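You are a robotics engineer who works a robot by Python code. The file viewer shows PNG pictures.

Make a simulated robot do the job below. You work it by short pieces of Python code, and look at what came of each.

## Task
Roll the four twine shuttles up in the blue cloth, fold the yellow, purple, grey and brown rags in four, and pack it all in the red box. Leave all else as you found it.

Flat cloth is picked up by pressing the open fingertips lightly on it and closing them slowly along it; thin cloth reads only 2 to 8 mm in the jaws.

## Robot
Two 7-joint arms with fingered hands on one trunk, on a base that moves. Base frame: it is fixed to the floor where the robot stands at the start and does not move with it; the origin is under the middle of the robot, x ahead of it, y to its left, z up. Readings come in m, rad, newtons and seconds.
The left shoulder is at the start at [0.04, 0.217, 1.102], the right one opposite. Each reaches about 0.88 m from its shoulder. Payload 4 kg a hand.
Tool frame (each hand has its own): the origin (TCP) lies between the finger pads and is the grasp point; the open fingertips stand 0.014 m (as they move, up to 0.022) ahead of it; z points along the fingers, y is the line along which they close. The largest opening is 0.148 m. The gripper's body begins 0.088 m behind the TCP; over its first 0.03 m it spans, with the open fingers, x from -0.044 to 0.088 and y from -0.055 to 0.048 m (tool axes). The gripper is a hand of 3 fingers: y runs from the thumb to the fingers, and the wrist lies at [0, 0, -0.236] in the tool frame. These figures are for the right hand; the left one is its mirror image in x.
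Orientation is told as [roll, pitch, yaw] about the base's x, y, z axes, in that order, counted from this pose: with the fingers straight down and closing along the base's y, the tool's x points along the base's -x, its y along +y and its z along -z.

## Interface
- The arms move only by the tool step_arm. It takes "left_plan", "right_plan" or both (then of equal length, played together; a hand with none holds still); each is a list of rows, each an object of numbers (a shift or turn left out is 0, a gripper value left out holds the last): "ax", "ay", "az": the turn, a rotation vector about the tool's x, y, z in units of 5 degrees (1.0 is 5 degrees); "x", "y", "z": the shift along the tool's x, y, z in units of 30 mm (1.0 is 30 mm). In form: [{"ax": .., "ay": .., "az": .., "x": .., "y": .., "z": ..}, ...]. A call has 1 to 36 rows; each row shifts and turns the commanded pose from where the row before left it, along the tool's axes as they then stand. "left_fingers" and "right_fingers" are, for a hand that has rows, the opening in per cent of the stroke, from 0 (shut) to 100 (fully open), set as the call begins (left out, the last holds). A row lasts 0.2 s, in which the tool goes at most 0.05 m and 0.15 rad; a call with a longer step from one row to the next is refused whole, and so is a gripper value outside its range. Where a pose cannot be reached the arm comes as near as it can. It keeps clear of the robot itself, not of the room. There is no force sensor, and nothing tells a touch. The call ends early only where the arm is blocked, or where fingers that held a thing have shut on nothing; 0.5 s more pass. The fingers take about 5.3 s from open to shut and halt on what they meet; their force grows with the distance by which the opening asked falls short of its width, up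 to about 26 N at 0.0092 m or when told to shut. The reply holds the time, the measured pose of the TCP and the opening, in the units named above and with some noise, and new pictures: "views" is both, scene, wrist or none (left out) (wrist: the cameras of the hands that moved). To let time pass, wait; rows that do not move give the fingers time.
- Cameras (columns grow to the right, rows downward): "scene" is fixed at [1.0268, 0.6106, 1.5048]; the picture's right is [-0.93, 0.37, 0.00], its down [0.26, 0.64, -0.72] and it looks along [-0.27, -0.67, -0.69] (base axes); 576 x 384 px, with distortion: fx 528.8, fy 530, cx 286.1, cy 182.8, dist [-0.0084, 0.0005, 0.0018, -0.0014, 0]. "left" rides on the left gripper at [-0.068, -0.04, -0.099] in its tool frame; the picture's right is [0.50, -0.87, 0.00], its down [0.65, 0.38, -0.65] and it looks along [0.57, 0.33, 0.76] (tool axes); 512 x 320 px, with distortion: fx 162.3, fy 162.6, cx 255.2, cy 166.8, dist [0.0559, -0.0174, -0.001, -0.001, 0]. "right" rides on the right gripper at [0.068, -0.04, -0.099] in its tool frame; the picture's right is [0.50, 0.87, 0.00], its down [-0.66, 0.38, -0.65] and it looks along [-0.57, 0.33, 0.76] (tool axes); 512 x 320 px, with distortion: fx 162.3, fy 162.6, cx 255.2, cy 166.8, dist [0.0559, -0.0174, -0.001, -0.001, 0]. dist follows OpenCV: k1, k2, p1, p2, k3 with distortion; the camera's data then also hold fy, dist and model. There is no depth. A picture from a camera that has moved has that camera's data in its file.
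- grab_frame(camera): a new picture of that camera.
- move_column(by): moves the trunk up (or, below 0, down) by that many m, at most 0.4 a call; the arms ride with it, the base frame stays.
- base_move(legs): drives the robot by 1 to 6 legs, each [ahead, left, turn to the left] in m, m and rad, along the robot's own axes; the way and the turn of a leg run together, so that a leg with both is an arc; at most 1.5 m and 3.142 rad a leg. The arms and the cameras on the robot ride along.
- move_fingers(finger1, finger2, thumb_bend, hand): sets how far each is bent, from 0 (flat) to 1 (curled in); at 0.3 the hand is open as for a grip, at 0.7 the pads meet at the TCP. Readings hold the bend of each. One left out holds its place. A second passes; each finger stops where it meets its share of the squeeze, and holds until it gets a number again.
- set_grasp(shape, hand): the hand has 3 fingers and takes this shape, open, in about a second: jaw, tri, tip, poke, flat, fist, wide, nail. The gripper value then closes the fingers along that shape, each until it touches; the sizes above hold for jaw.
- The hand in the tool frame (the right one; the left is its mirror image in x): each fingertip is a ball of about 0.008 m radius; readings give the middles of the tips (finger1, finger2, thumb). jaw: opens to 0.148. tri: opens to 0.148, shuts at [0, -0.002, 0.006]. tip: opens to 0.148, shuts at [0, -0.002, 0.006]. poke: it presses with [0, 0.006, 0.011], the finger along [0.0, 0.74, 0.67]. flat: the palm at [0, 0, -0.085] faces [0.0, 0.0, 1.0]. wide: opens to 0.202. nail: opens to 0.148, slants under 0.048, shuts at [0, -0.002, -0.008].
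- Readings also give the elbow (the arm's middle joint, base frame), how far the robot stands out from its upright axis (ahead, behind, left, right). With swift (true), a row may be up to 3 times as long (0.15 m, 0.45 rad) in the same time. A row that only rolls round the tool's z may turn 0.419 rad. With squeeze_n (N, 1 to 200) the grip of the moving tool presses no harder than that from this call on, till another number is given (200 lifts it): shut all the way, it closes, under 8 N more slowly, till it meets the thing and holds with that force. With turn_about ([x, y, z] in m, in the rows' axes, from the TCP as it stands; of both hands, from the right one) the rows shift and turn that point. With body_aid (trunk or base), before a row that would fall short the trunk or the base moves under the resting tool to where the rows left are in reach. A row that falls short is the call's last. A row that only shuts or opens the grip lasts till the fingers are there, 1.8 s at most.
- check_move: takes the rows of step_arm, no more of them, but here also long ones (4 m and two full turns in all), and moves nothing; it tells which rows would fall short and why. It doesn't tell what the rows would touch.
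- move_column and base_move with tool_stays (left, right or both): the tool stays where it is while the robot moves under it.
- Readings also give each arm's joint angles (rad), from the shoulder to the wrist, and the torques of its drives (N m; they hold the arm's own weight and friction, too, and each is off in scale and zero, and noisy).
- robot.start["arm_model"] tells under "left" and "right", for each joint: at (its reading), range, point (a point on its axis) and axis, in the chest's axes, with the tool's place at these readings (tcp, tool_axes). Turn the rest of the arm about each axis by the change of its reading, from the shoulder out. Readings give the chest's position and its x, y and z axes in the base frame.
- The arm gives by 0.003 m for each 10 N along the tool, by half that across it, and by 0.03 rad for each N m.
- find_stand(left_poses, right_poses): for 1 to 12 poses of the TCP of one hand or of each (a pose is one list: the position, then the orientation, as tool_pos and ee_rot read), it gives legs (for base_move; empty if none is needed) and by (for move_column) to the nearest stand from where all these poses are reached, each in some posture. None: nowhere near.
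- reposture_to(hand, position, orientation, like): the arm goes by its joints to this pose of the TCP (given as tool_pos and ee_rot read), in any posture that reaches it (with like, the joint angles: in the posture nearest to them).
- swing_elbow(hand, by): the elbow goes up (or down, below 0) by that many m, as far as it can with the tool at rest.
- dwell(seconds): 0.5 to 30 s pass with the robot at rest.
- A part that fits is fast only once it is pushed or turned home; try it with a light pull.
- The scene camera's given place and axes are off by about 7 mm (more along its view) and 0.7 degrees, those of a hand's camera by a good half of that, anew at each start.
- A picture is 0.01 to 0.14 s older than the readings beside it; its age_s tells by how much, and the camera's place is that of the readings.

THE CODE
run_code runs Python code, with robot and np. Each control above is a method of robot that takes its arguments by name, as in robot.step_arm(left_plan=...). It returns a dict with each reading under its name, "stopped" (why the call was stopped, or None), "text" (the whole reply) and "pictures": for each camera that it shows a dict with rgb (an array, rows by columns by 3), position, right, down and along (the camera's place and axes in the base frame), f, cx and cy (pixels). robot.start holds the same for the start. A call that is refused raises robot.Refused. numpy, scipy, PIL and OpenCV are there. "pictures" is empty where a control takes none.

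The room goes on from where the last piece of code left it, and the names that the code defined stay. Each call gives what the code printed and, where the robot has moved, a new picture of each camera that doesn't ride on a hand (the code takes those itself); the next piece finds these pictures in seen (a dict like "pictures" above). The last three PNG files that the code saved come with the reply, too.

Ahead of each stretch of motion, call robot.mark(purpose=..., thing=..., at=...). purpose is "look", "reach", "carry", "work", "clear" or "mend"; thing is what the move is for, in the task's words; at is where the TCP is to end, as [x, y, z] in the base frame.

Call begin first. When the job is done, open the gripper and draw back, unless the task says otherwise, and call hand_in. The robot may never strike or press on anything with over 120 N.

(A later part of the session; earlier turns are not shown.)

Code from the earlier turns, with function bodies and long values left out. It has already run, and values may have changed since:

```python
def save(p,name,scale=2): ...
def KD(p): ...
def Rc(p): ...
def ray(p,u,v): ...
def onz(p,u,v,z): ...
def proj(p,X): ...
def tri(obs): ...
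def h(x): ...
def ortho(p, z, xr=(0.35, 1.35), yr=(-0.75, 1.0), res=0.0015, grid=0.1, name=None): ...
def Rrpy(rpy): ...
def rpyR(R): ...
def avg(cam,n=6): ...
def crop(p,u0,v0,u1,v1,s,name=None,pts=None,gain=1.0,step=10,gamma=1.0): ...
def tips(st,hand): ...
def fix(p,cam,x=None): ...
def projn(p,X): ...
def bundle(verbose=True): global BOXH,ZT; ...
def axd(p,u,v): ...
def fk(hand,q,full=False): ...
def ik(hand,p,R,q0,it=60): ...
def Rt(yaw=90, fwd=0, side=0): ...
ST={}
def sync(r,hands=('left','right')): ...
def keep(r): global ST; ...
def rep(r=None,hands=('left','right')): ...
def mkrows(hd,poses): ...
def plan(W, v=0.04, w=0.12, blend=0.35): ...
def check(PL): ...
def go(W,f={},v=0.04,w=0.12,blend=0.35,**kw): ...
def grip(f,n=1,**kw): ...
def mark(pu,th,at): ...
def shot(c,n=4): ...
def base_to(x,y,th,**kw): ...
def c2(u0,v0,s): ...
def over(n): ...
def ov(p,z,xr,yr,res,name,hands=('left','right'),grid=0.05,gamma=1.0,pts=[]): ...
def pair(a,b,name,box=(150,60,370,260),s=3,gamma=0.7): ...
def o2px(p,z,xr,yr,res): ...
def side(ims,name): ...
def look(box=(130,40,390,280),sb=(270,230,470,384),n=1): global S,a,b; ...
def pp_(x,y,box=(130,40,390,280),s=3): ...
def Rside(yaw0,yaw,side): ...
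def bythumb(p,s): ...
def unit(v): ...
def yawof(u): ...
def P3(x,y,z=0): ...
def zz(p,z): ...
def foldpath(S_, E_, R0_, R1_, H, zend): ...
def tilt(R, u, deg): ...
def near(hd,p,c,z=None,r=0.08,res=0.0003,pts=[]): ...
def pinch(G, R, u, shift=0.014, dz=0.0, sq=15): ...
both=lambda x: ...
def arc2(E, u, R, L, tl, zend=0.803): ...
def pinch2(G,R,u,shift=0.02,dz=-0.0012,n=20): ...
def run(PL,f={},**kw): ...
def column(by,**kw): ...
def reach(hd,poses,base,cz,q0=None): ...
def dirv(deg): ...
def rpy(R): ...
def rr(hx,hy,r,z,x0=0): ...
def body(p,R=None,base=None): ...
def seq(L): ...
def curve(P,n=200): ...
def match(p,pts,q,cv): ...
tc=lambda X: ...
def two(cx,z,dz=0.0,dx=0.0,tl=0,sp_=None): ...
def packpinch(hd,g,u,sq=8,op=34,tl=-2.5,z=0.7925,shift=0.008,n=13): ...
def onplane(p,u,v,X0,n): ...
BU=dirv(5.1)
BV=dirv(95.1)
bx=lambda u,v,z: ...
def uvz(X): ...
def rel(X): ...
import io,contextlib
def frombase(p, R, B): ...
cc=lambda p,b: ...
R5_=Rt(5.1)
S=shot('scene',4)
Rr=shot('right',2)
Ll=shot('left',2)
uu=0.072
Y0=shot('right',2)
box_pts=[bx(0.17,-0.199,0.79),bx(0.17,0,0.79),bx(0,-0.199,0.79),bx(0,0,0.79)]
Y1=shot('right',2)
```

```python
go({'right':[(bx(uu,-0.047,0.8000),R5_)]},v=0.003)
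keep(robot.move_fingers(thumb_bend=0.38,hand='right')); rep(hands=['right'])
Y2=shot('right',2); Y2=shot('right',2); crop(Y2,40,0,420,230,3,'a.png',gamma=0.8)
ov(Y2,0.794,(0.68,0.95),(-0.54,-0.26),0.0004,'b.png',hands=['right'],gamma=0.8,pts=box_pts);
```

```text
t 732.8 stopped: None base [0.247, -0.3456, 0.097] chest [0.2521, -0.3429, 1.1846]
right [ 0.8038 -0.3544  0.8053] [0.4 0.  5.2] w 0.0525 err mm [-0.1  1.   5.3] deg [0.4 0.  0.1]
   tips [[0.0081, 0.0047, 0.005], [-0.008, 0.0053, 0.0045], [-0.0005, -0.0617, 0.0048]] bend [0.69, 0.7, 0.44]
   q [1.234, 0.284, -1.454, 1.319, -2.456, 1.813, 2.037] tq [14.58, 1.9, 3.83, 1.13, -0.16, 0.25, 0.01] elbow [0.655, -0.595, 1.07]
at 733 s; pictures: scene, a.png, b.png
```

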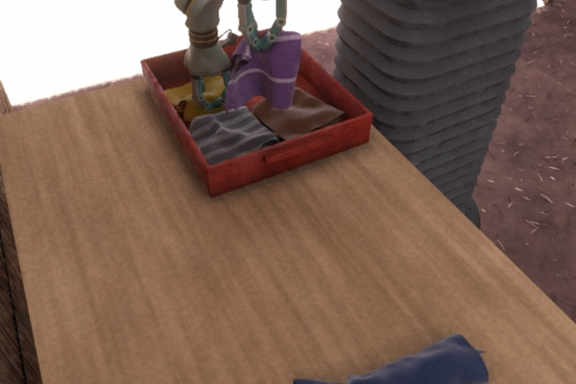

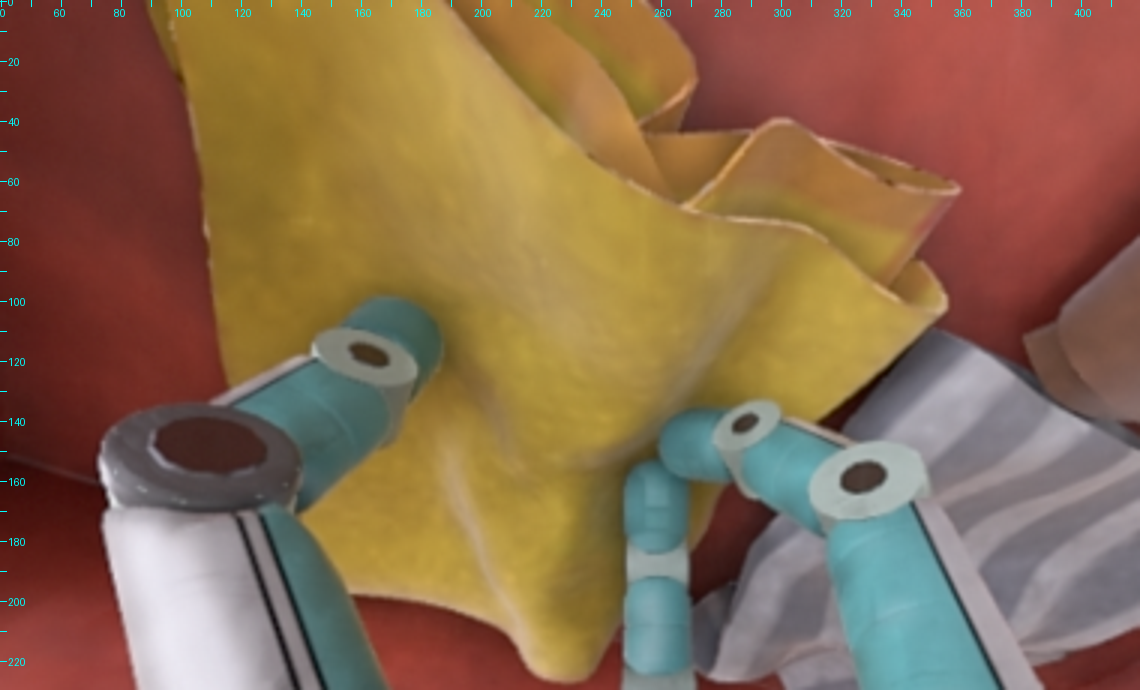

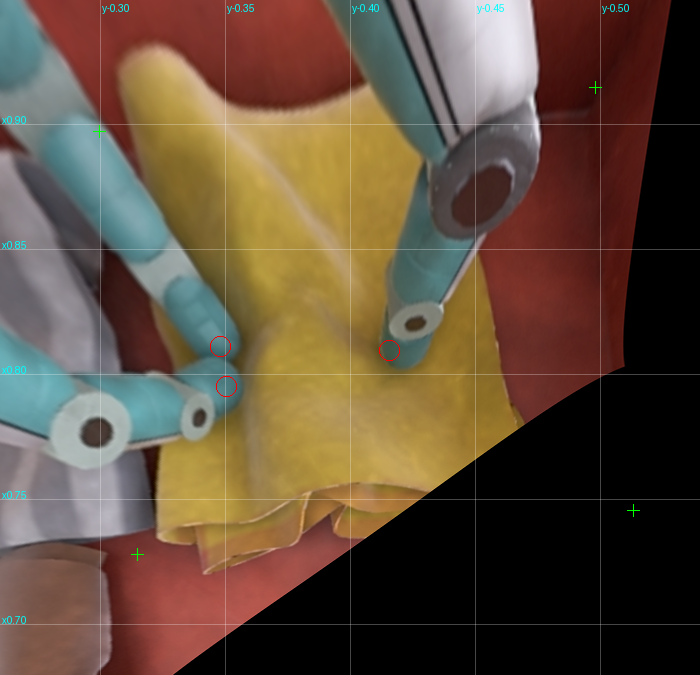

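```python
mark('clear','yellow rag',bx(uu,-0.06,0.88))
go({'right':[(bx(uu,-0.047,0.822),R5_),(bx(uu-0.01,-0.06,0.885),R5_)]},v=[0.008,0.02]); rep(hands=['right'])
Y3=shot('right',3); crop(Y3,100,0,400,230,4,'a.png',gamma=0.8)
ov(Y3,0.797,(0.68,0.95),(-0.54,-0.26),0.0004,'b.png',hands=['right'],gamma=0.8,pts=box_pts)
S=shot('scene',6); crop(S,140,50,260,140,9,'c.png',gamma=0.6);
```

```text
t 735.2 stopped: None base [0.247, -0.3456, 0.097] chest [0.2532, -0.3435, 1.1846]
right [ 0.7944 -0.3703  0.8851] [0.2 0.2 5.1] w 0.0602 err mm [-0.7 -1.   0.1] deg [ 0.2  0.2 -0. ]
   tips [[0.0082, 0.0053, 0.0064], [-0.0092, 0.0058, 0.0063], [0.0001, -0.0689, 0.0062]] bend [0.69, 0.69, 0.4]
   q [1.372, 0.361, -1.445, 1.484, -2.4, 1.957, 2.051] tq [20.1, 0.71, 6.95, 1.75, 0.19, 0.15, -0.07] elbow [0.664, -0.621, 1.12]
at 735 s; pictures: scene, a.png, b.png, c.png
```

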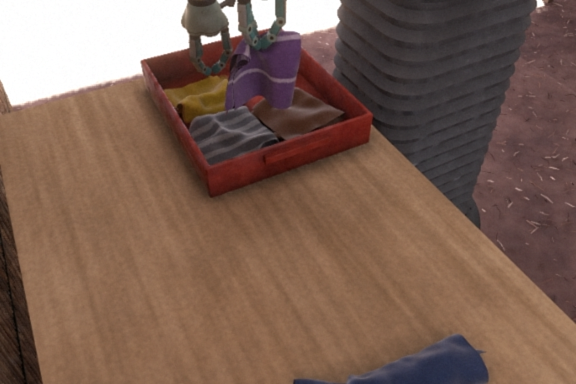

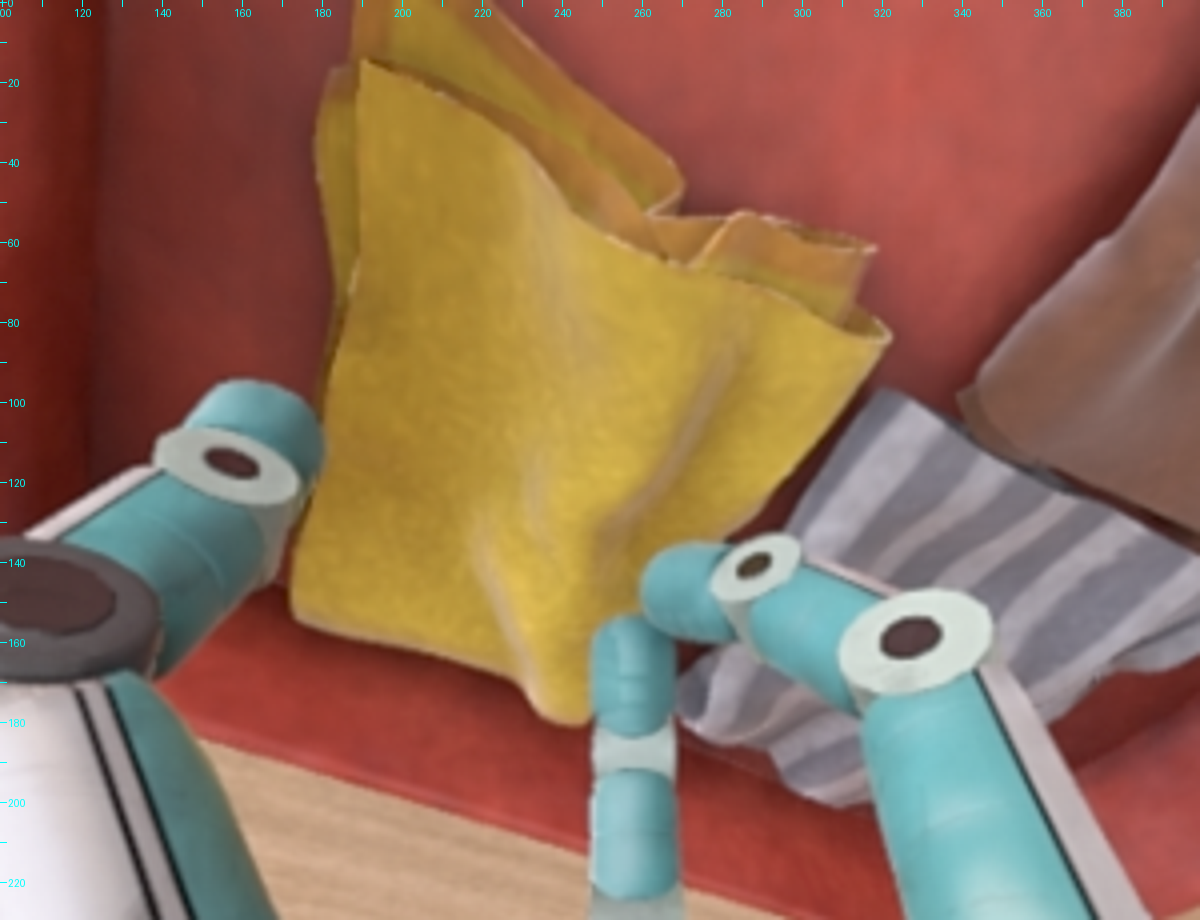

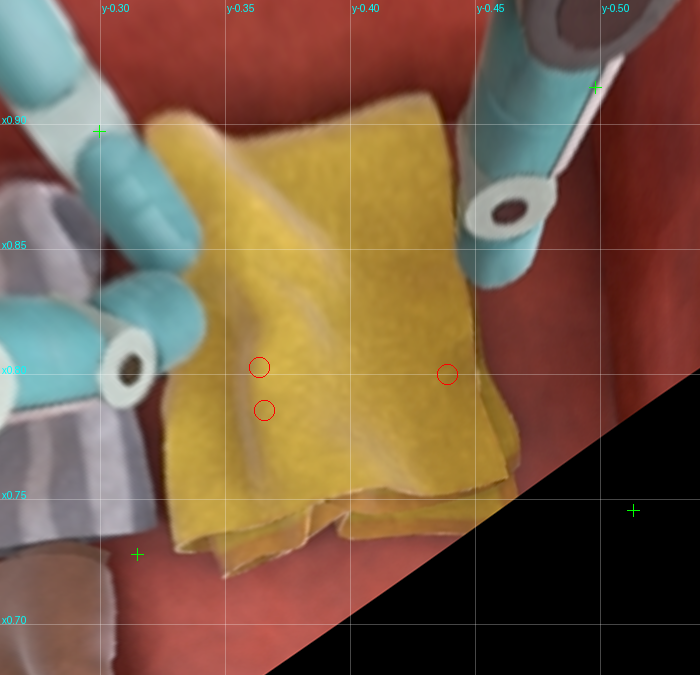

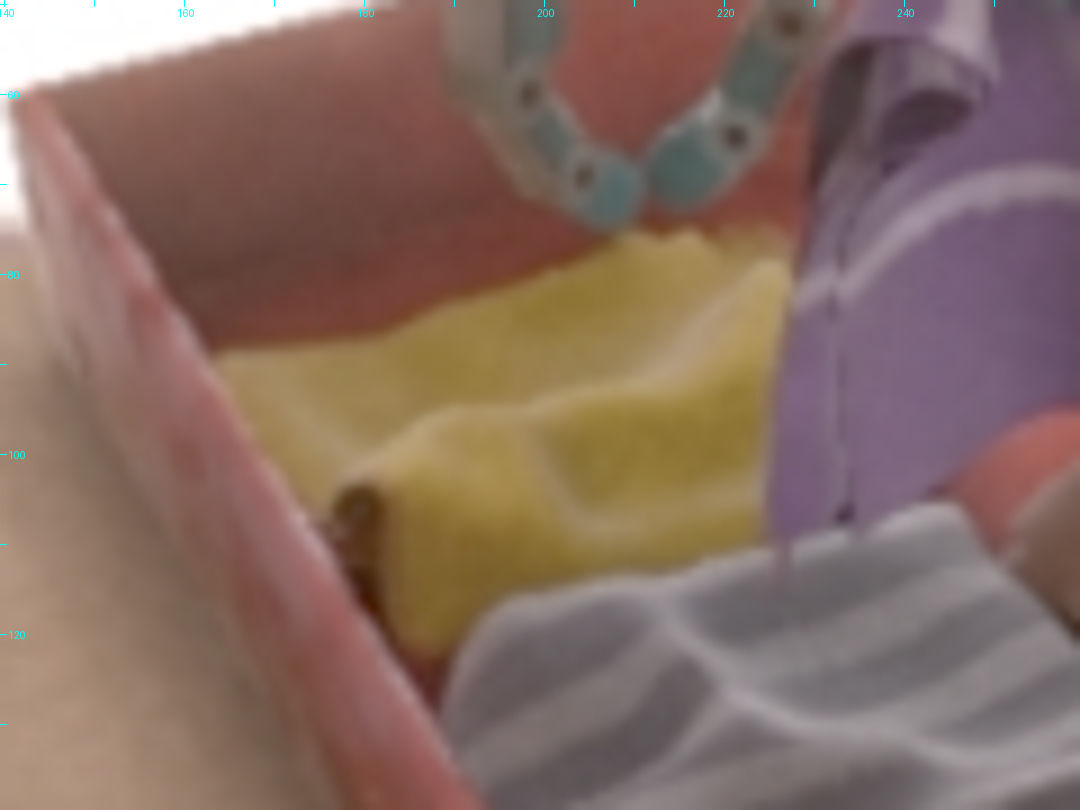

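```python
ud=dirv(-30); Rk=tilt(Rt(60),ud,5)
tt=np.array(ST['right_fingertips'][2])
def tcp_for(tip,R,t=tt): return np.array(tip)-R@t
s0=np.array([0.7435,-0.413,0.7990]); s1=s0-0.033*BV
mark('work','yellow rag',tcp_for(s1,Rk))
PL=plan({'right':[(tcp_for(zz(s0,0.85),Rk),Rk),(tcp_for(zz(s0,0.815),Rk),Rk)]},v=[0.02,0.012],w=0.14); check(PL); run(PL)
print(tips(ST,'right'))
Y4=shot('right',3); crop(Y4,60,0,400,230,3,'a.png',gamma=0.8)
ov(Y4,0.793,(0.66,0.90),(-0.52,-0.30),0.0003,'b.png',hands=['right'],gamma=0.8,pts=[s0,s1]);
```

```text
10 rows: every row is in reach
right fingertips at the last pose, as now bent (base frame): [[0.675, -0.384, 0.822], [0.684, -0.369, 0.822], [0.743, -0.414, 0.815]]
[[ 0.675  -0.3841  0.8212]
 [ 0.6833 -0.3688  0.8213]
 [ 0.743  -0.4142  0.8147]]
at 738 s; pictures: scene, a.png, b.png
```

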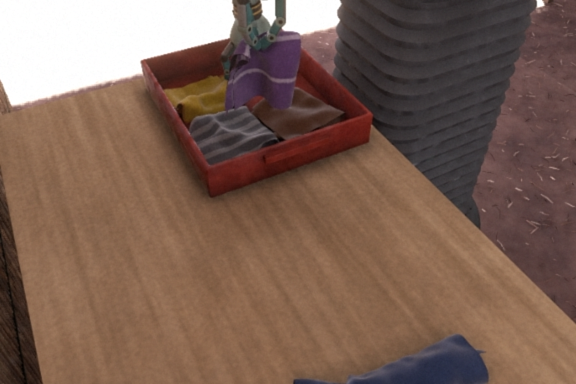

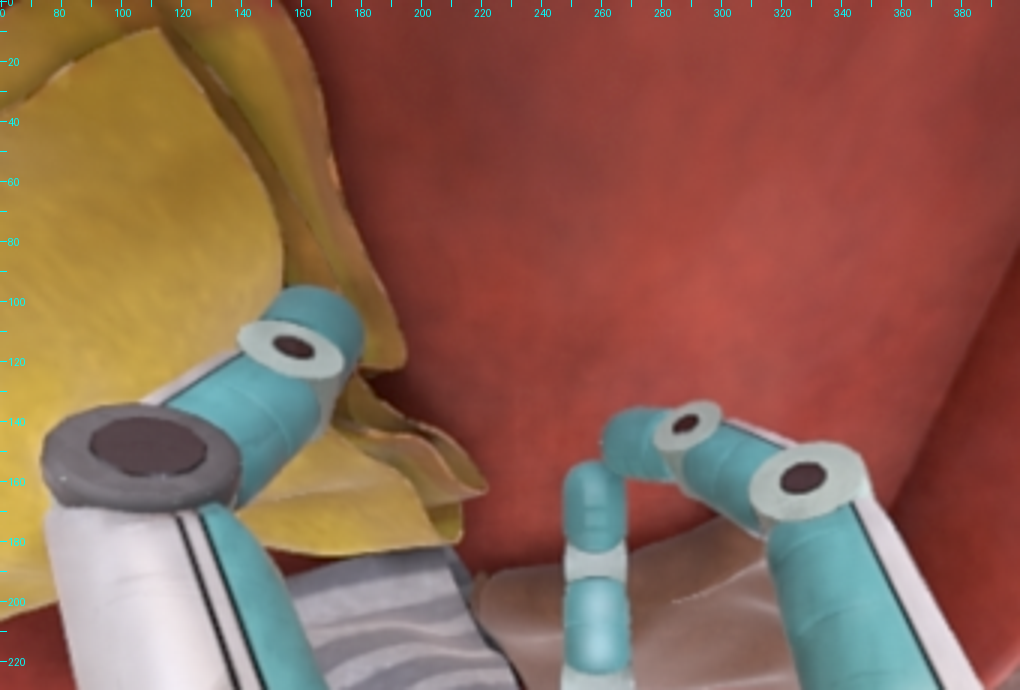

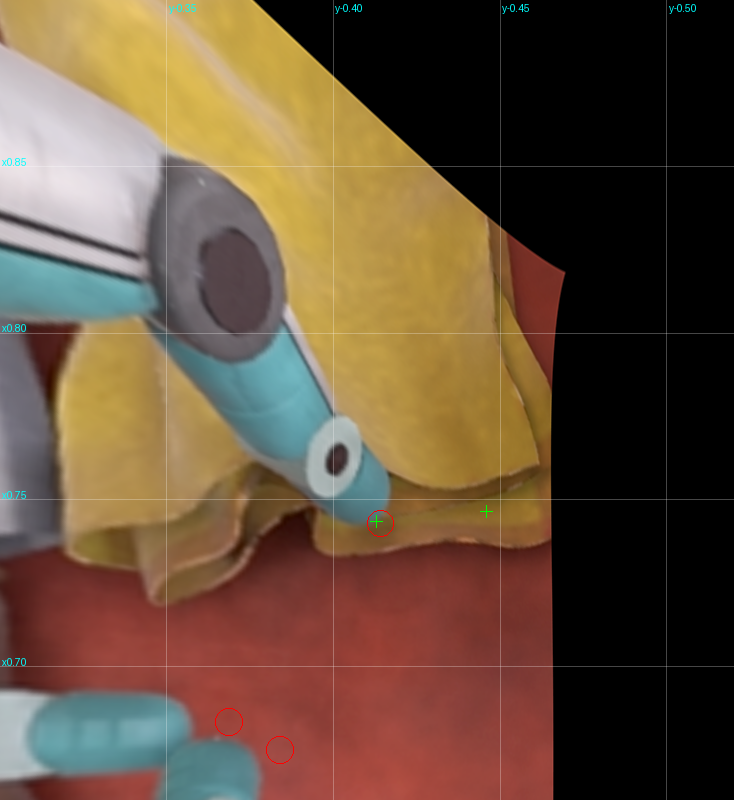

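```python
s0=np.array([0.7455,-0.413,0.7970]); s1=s0-0.032*BV
go({'right':[(tcp_for(s0,Rk),Rk)]},v=0.005); print(tips(ST,'right')[2])
go({'right':[(tcp_for(s1,Rk),Rk)]},v=0.005); print(tips(ST,'right')[2])
Y5=shot('right',3); crop(Y5,60,0,400,230,3,'a.png',gamma=0.8)
ov(Y5,0.793,(0.66,0.90),(-0.52,-0.30),0.0003,'b.png',hands=['right'],gamma=0.8,pts=[s0,s1])
S=shot('scene',4); crop(S,140,50,260,140,9,'c.png',gamma=0.6);
```

```text
[ 0.7448 -0.4139  0.7975]
[ 0.7477 -0.4456  0.7974]
at 741 s; pictures: scene, a.png, b.png, c.png
```

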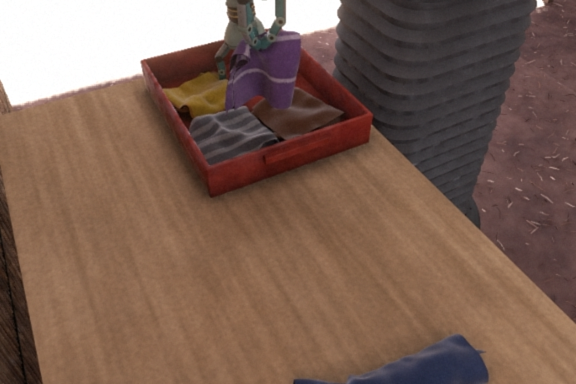

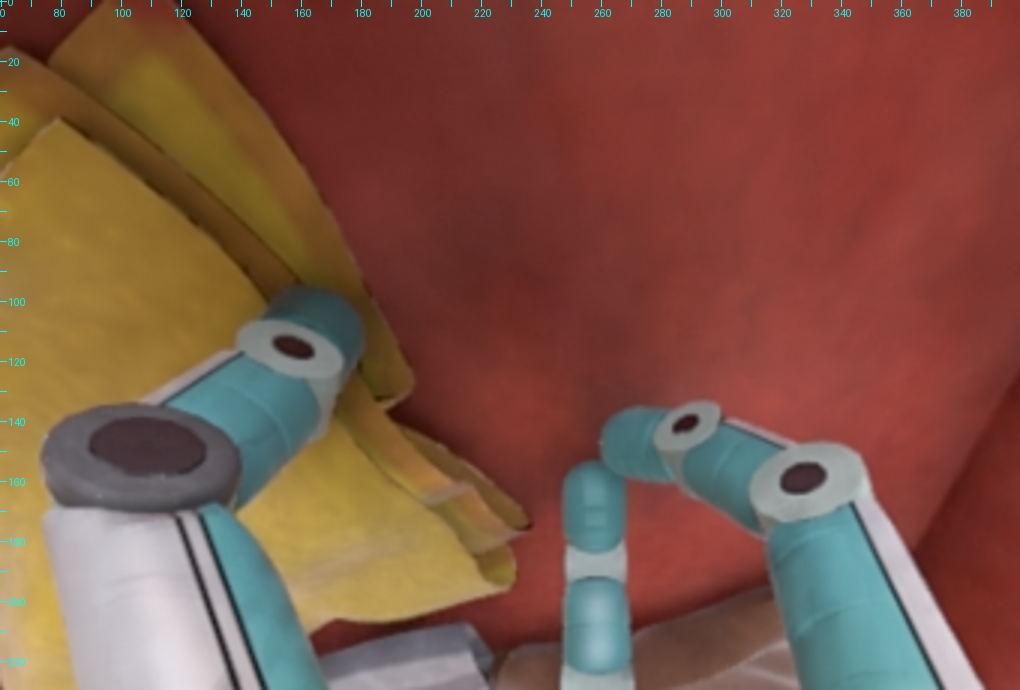

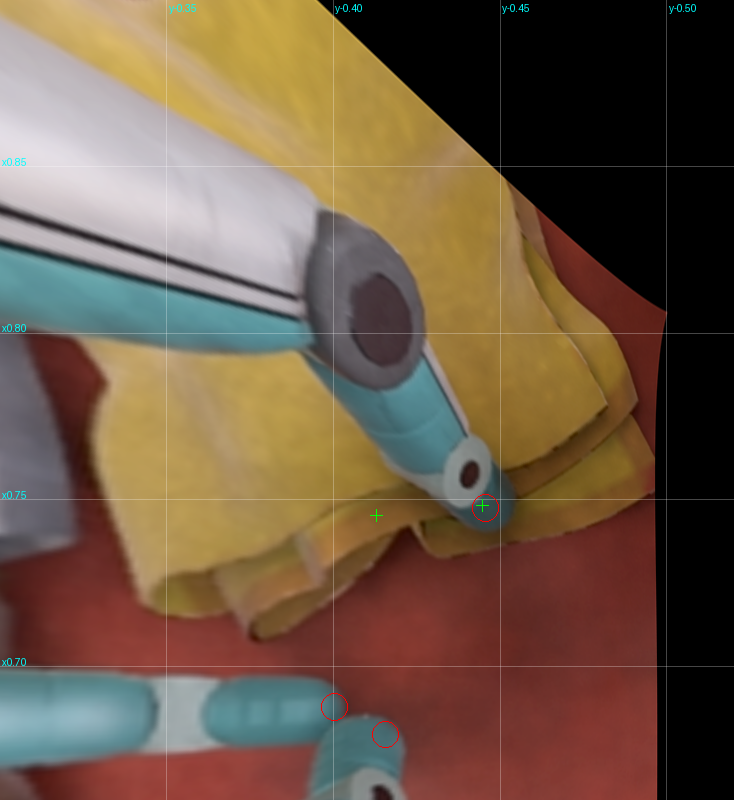

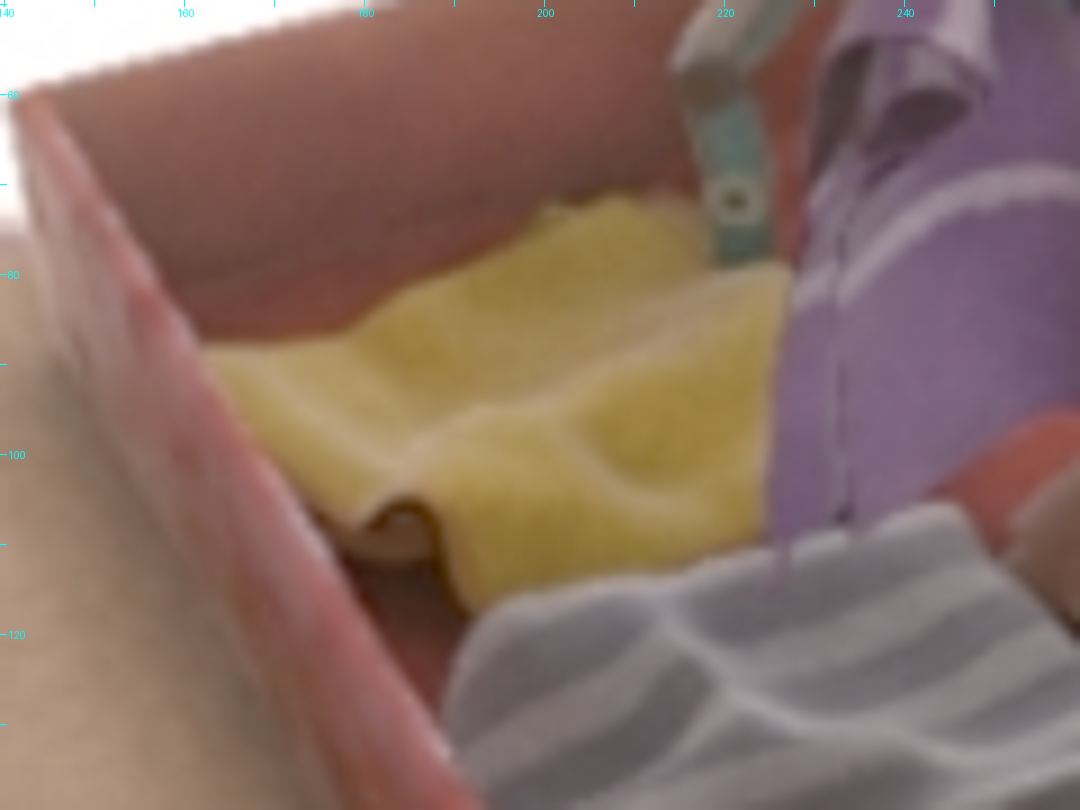

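```python
mark('clear','yellow rag',bx(0.07,-0.09,0.90))
go({'right':[(tcp_for(zz(s1,0.83),Rk),Rk),(bx(0.06,-0.085,0.905),Rt(35))]},v=[0.01,0.025],w=0.12); rep(hands=['right'])
Y6=shot('right',4); crop(Y6,100,0,400,230,4,'a.png',gamma=0.8)
ov(Y6,0.797,(0.68,0.95),(-0.54,-0.26),0.0004,'b.png',hands=[],gamma=0.8,pts=box_pts)
S=shot('scene',6); crop(S,140,50,260,140,9,'c.png',gamma=0.6);
```

```text
t 743.3 stopped: None base [0.247, -0.3456, 0.097] chest [0.2534, -0.3433, 1.1846]
right [ 0.7947 -0.3952  0.9048] [ 0.1  0.2 34.9] w 0.0602 err mm [-0.6 -0.9 -0.2] deg [-0.   0.2 -0.1]
   tips [[0.0082, 0.0053, 0.0064], [-0.0092, 0.0058, 0.0063], [0.0001, -0.0689, 0.0062]] bend [0.69, 0.69, 0.4]
   q [1.463, 0.429, -1.531, 1.536, -2.279, 1.897, 1.559] tq [19.99, 0.71, 7.06, 1.4, 0.01, -0.04, 0.02] elbow [0.663, -0.645, 1.149]
at 743 s; pictures: scene, a.png, b.png, c.png
```

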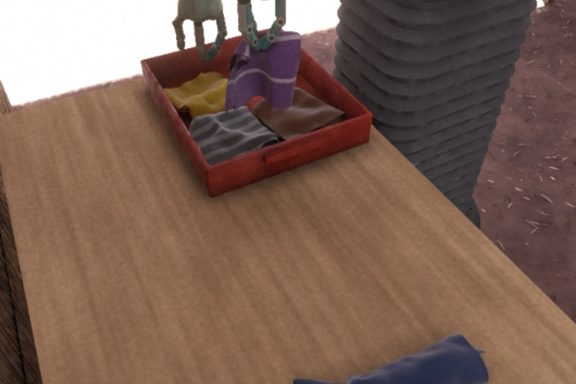

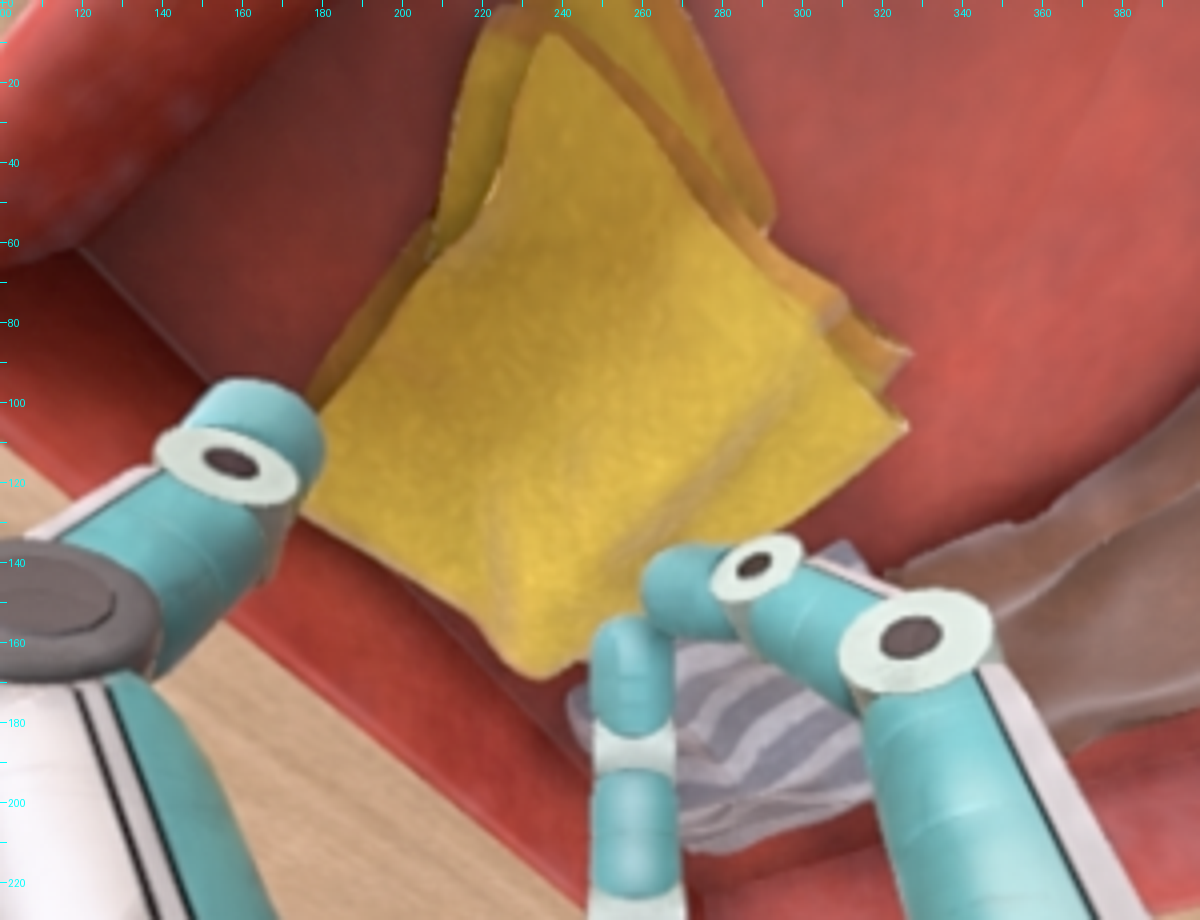

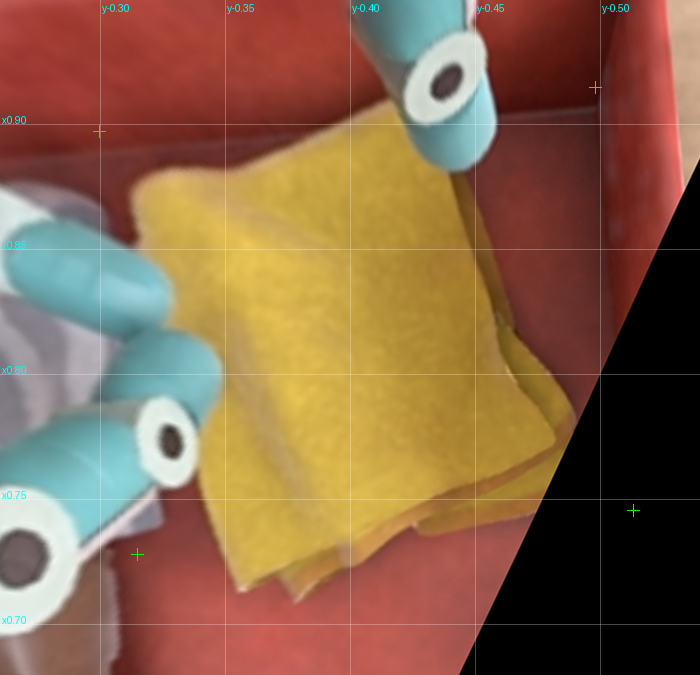

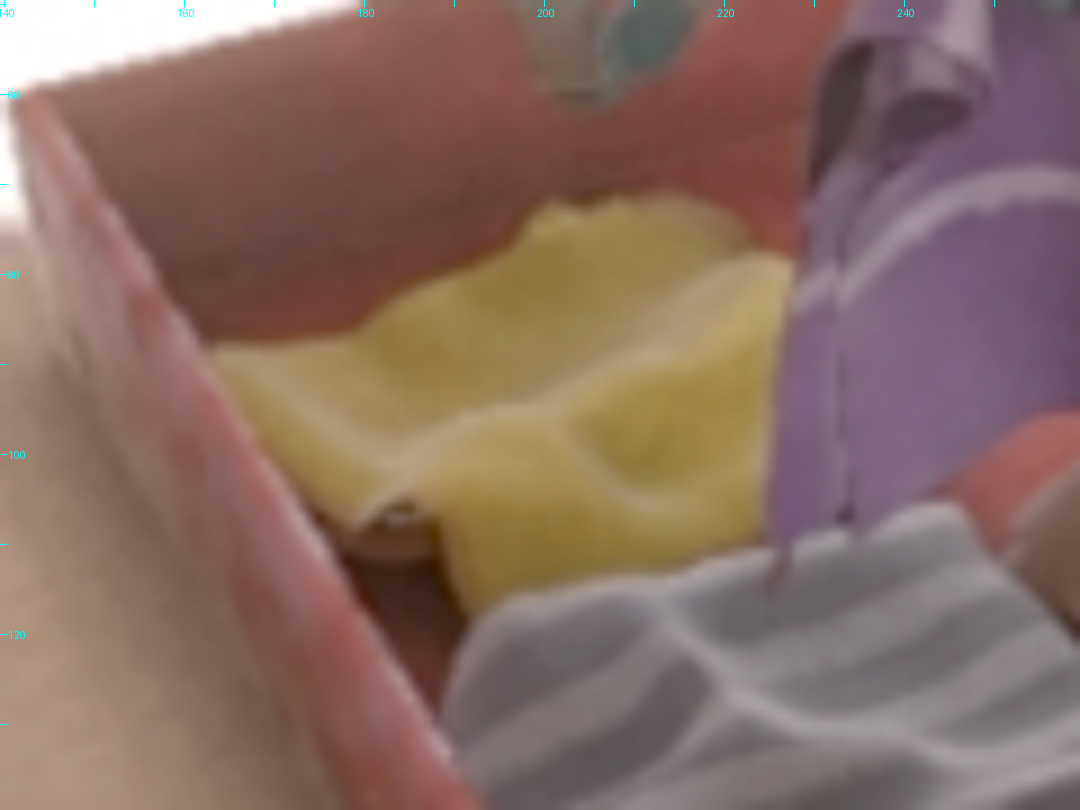

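```python
for a,b in [((185,104),(235,168)),((163,88),(172,125)),((210,72),(237,6))]:
    X,e=tri([(S,*a),(Y6,*b)]); print(uvz(X),e)
for a,b in [((237,6),(79,40)),((326,106),(230,195)),((327,87),(236,174)),((293,54),(197,128)),((311,74),(216,163))]:
    X,e=tri([(Y6,*a),(Y5,*b)]); print(uvz(X),e)
with contextlib.redirect_stdout(io.StringIO()): X=match(S,[(190,96),(200,94),(210,88),(220,80)],Y6,[(235,165),(245,140),(262,115),(285,92),(305,75)])
print([uvz(x).tolist() for x in X])
```

```text
[ 0.131 -0.034  0.826] [0.0046, 0.0046]
[ 0.156 -0.125  0.82 ] [0.0004, 0.0004]
[ 0.029 -0.171  0.799] [0.0013, 0.0013]
[ 0.03  -0.171  0.802] [0.0, 0.0]
[-0.016 -0.045  0.806] [0.0003, 0.0003]
[-0.025 -0.06   0.793] [0.0, 0.0]
[-0.002 -0.111  0.785] [0.0003, 0.0003]
[-0.012 -0.086  0.801] [0.0008, 0.0008]
[[0.118, -0.045, 0.836], [0.092, -0.062, 0.822], [0.062, -0.077, 0.82], [0.032, -0.089, 0.825]]
at 743 s; pictures: none, as the robot has not moved
```

```python
ud=dirv(-72); Rf=tilt(Rt(18),ud,-12); ft=np.array([-0.0005,0.0055,0.0063])
f0=np.array([0.7225,-0.380,0.7985]); f1=f0+0.024*BV+0.006*BU
mark('work','yellow rag',tcp_for(f1,Rf,ft))
go({'right':[(tcp_for(zz(f0,0.845),Rf,ft),Rf),(tcp_for(zz(f0,0.812),Rf,ft),Rf),(tcp_for(f0,Rf,ft),Rf)]},v=[0.025,0.012,0.005]); print(tips(ST,'right'))
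Y7=shot('right',2)
go({'right':[(tcp_for(f1,Rf,ft),Rf)]},v=0.005); print(tips(ST,'right'))
Y8=shot('right',3)
side([crop(Y7,60,0,400,230,2,gamma=0.8),crop(Y8,60,0,400,230,2,gamma=0.8)],'a.png')
ov(Y8,0.794,(0.66,0.90),(-0.52,-0.30),0.0003,'b.png',hands=['right'],gamma=0.8)
S=shot('scene',4); crop(S,140,50,260,140,9,'c.png',gamma=0.6);
```

```text
[[ 0.7142 -0.3834  0.7998]
 [ 0.7298 -0.3791  0.8014]
 [ 0.7445 -0.4498  0.8154]]
[[ 0.7171 -0.3595  0.7991]
 [ 0.7327 -0.3564  0.8011]
 [ 0.7474 -0.4259  0.8147]]
at 747 s; pictures: scene, a.png, b.png, c.png
```

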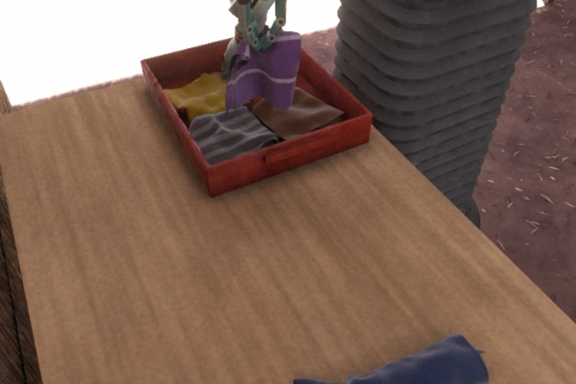

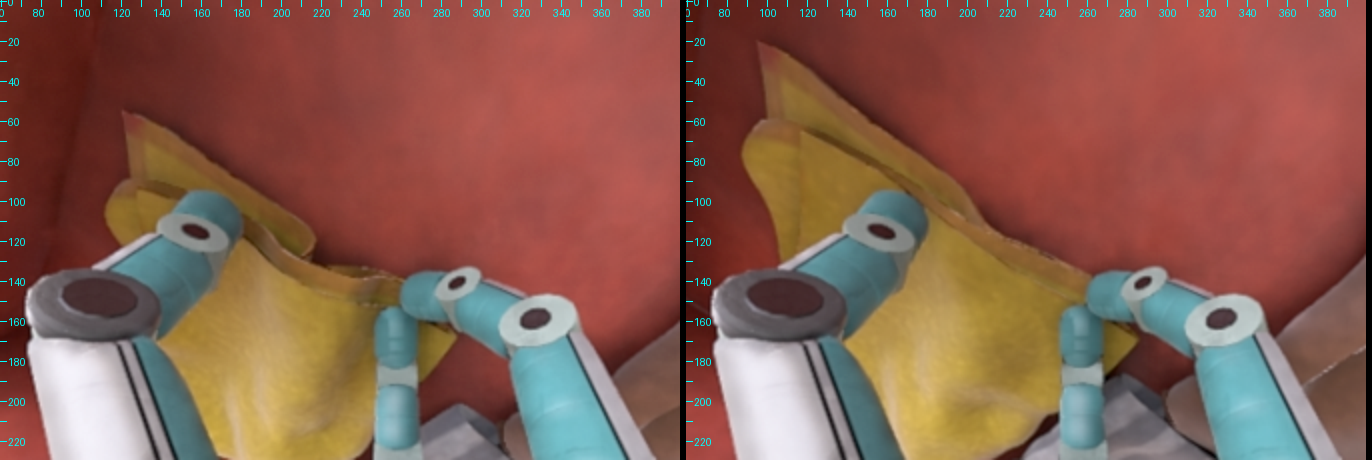

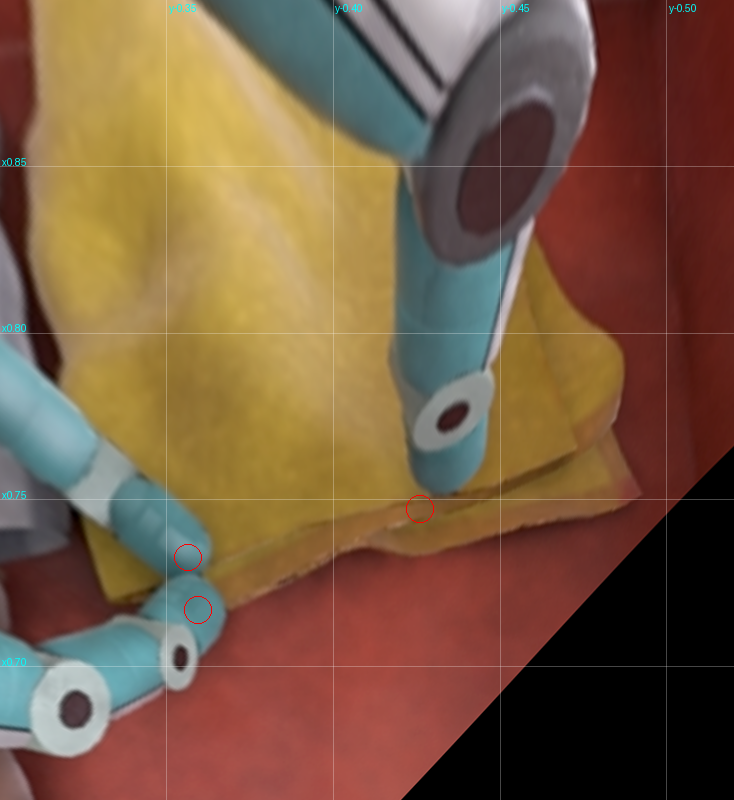

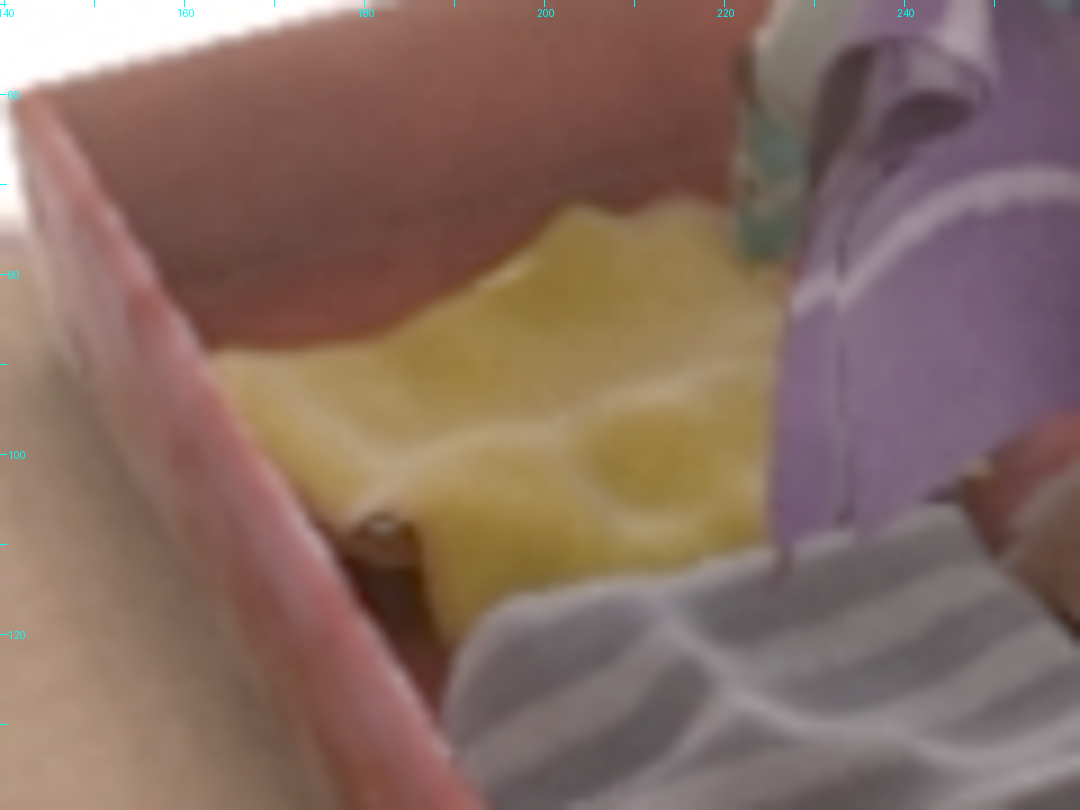

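```python
Rf0=Rt(17)
go({'right':[(tcp_for(zz(f1,0.7970),Rf0,ft),Rf0)]},v=0.005,w=0.05); print(tips(ST,'right'))
keep(robot.move_fingers(thumb_bend=0.33,hand='right')); print(tips(ST,'right'))
Y9=shot('right',2); Y9=shot('right',2)
go({'right':[(tcp_for(zz(f1,0.815),Rf0,ft),Rf0),(bx(0.075,-0.045,0.89),Rt(8))]},v=[0.008,0.022]); rep(hands=['right'])
Y10=shot('right',3)
side([crop(Y9,60,0,400,230,2,gamma=0.8),crop(Y10,60,0,400,230,2,gamma=0.8)],'a.png')
ov(Y10,0.80,(0.68,0.95),(-0.54,-0.26),0.0004,'b.png',hands=['right'],gamma=0.8,pts=box_pts)
S=shot('scene',6); crop(S,140,50,260,140,9,'c.png',gamma=0.6);
```

```text
[[ 0.7178 -0.3591  0.7989]
 [ 0.7329 -0.3568  0.8003]
 [ 0.7473 -0.4277  0.7992]]
[[ 0.7174 -0.359   0.799 ]
 [ 0.7325 -0.3567  0.8004]
 [ 0.7482 -0.4324  0.7985]]
t 752.2 stopped: None base [0.247, -0.3456, 0.097] chest [0.2535, -0.3431, 1.1844]
right [ 0.8058 -0.3539  0.8905] [0.1 0.4 8. ] w 0.0728 err mm [-0.9 -0.7  0.5] deg [0.1 0.4 0. ]
   tips [[0.0082, 0.0053, 0.0064], [-0.0078, 0.0049, 0.0055], [-0.0006, -0.0824, 0.0052]] bend [0.69, 0.69, 0.34]
   q [1.415, 0.307, -1.489, 1.395, -2.34, 1.918, 1.995] tq [20.67, 0.08, 7.35, 1.78, 0.06, 0.15, 0.0] elbow [0.6689, -0.601, 1.132]
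at 752 s; pictures: scene, a.png, b.png, c.png
```

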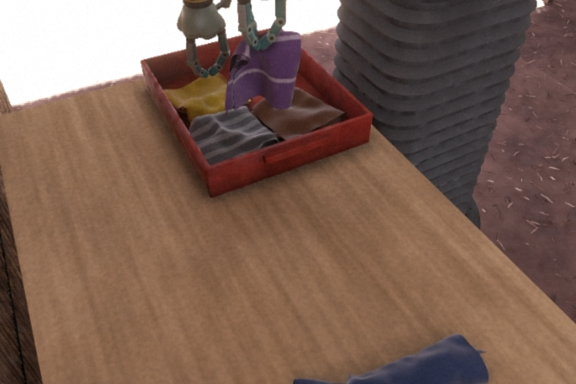

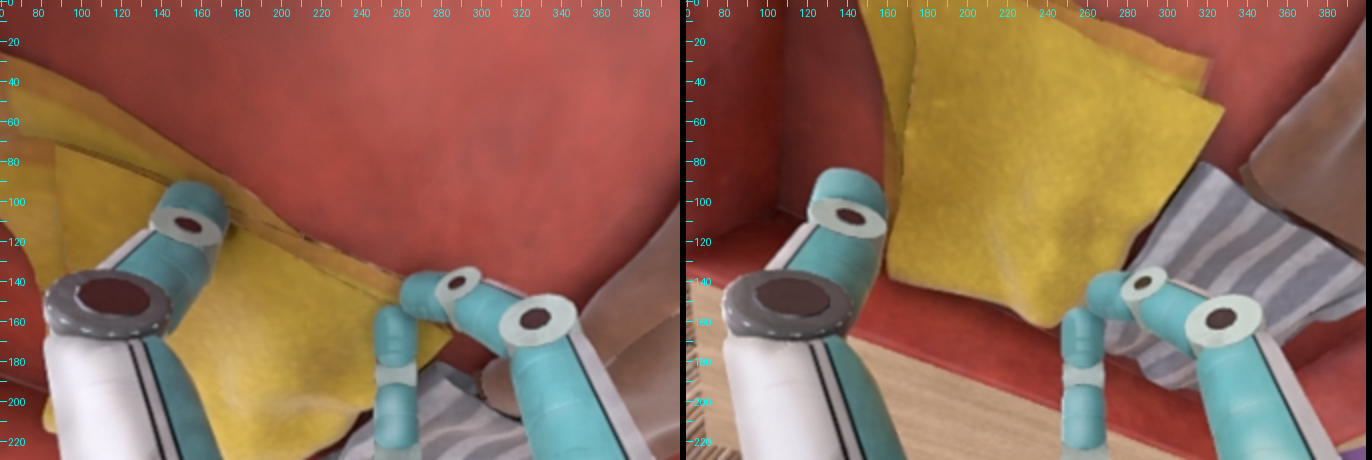

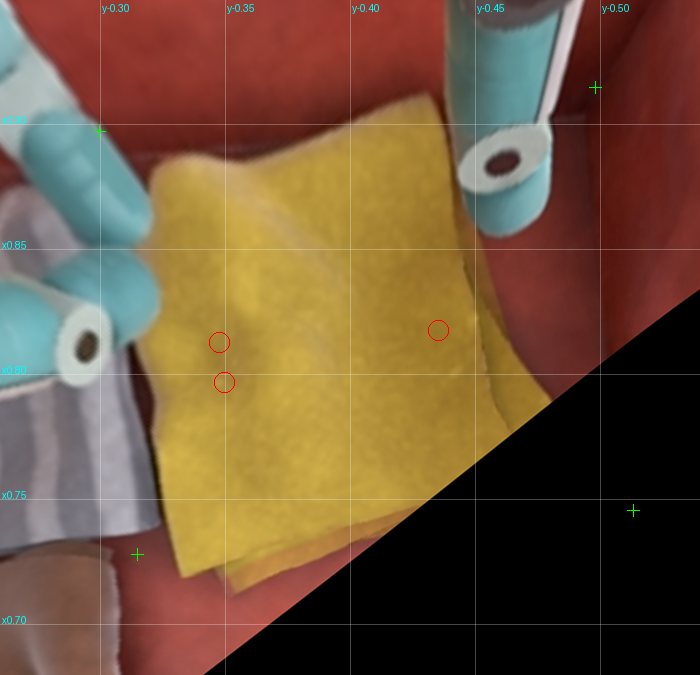

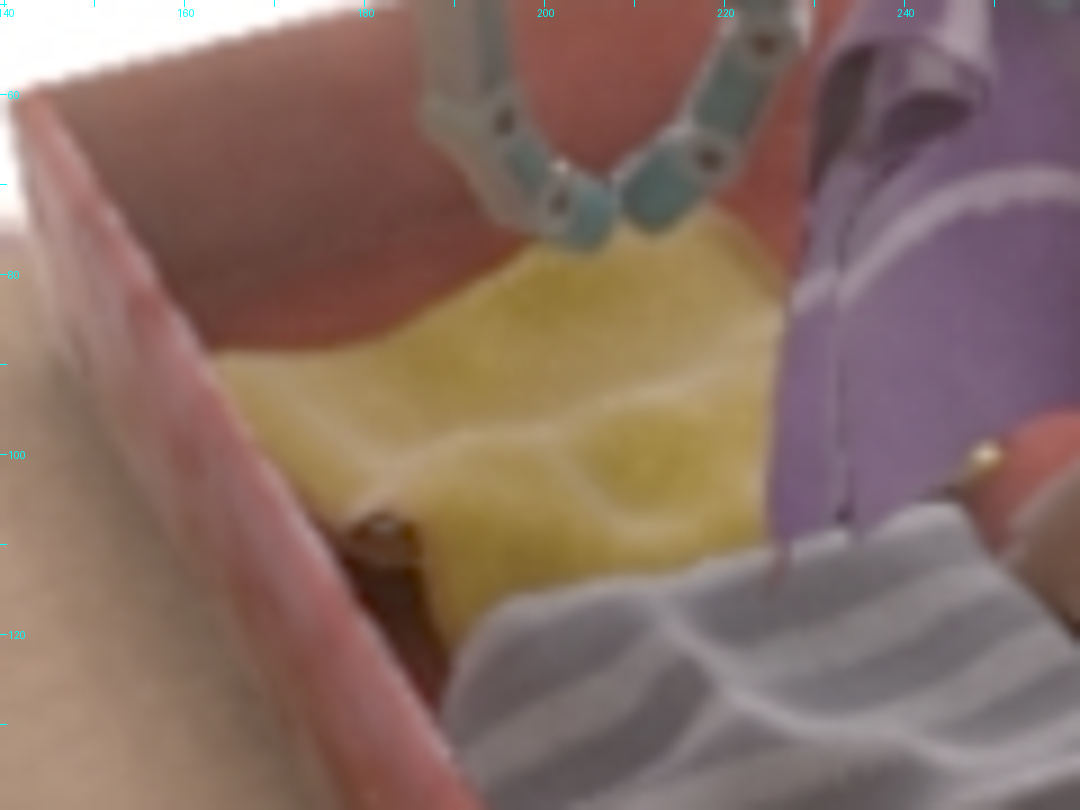

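```python
for uv in [(188,122),(187,114),(195,115.5),(190,127)]:
    print(uv,[uvz(onz(S,*uv,z)).tolist() for z in (0.793,0.805,0.82)])
crop(Y10,190,110,330,210,8,'a.png',gamma=0.8)
print(uvz(tri([(S,183,106),(Y10,240,163)])[0]))
for P,uv in [(Y8,(0,0))]: pass
ov(Y8,0.794,(0.76,0.92),(-0.40,-0.26),0.0002,'b.png',hands=[],gamma=0.8);
```

```text
(188, 122) [[0.14, -0.016, 0.793], [0.144, -0.001, 0.805], [0.149, 0.018, 0.82]]
(187, 114) [[0.132, -0.045, 0.793], [0.136, -0.029, 0.805], [0.141, -0.009, 0.82]]
(195, 115.5) [[0.118, -0.031, 0.793], [0.123, -0.016, 0.805], [0.128, 0.004, 0.82]]
(190, 127) [[0.142, 0.002, 0.793], [0.146, 0.017, 0.805], [0.151, 0.036, 0.82]]
[ 0.139 -0.033  0.824]
at 752 s; pictures: a.png, b.png
```

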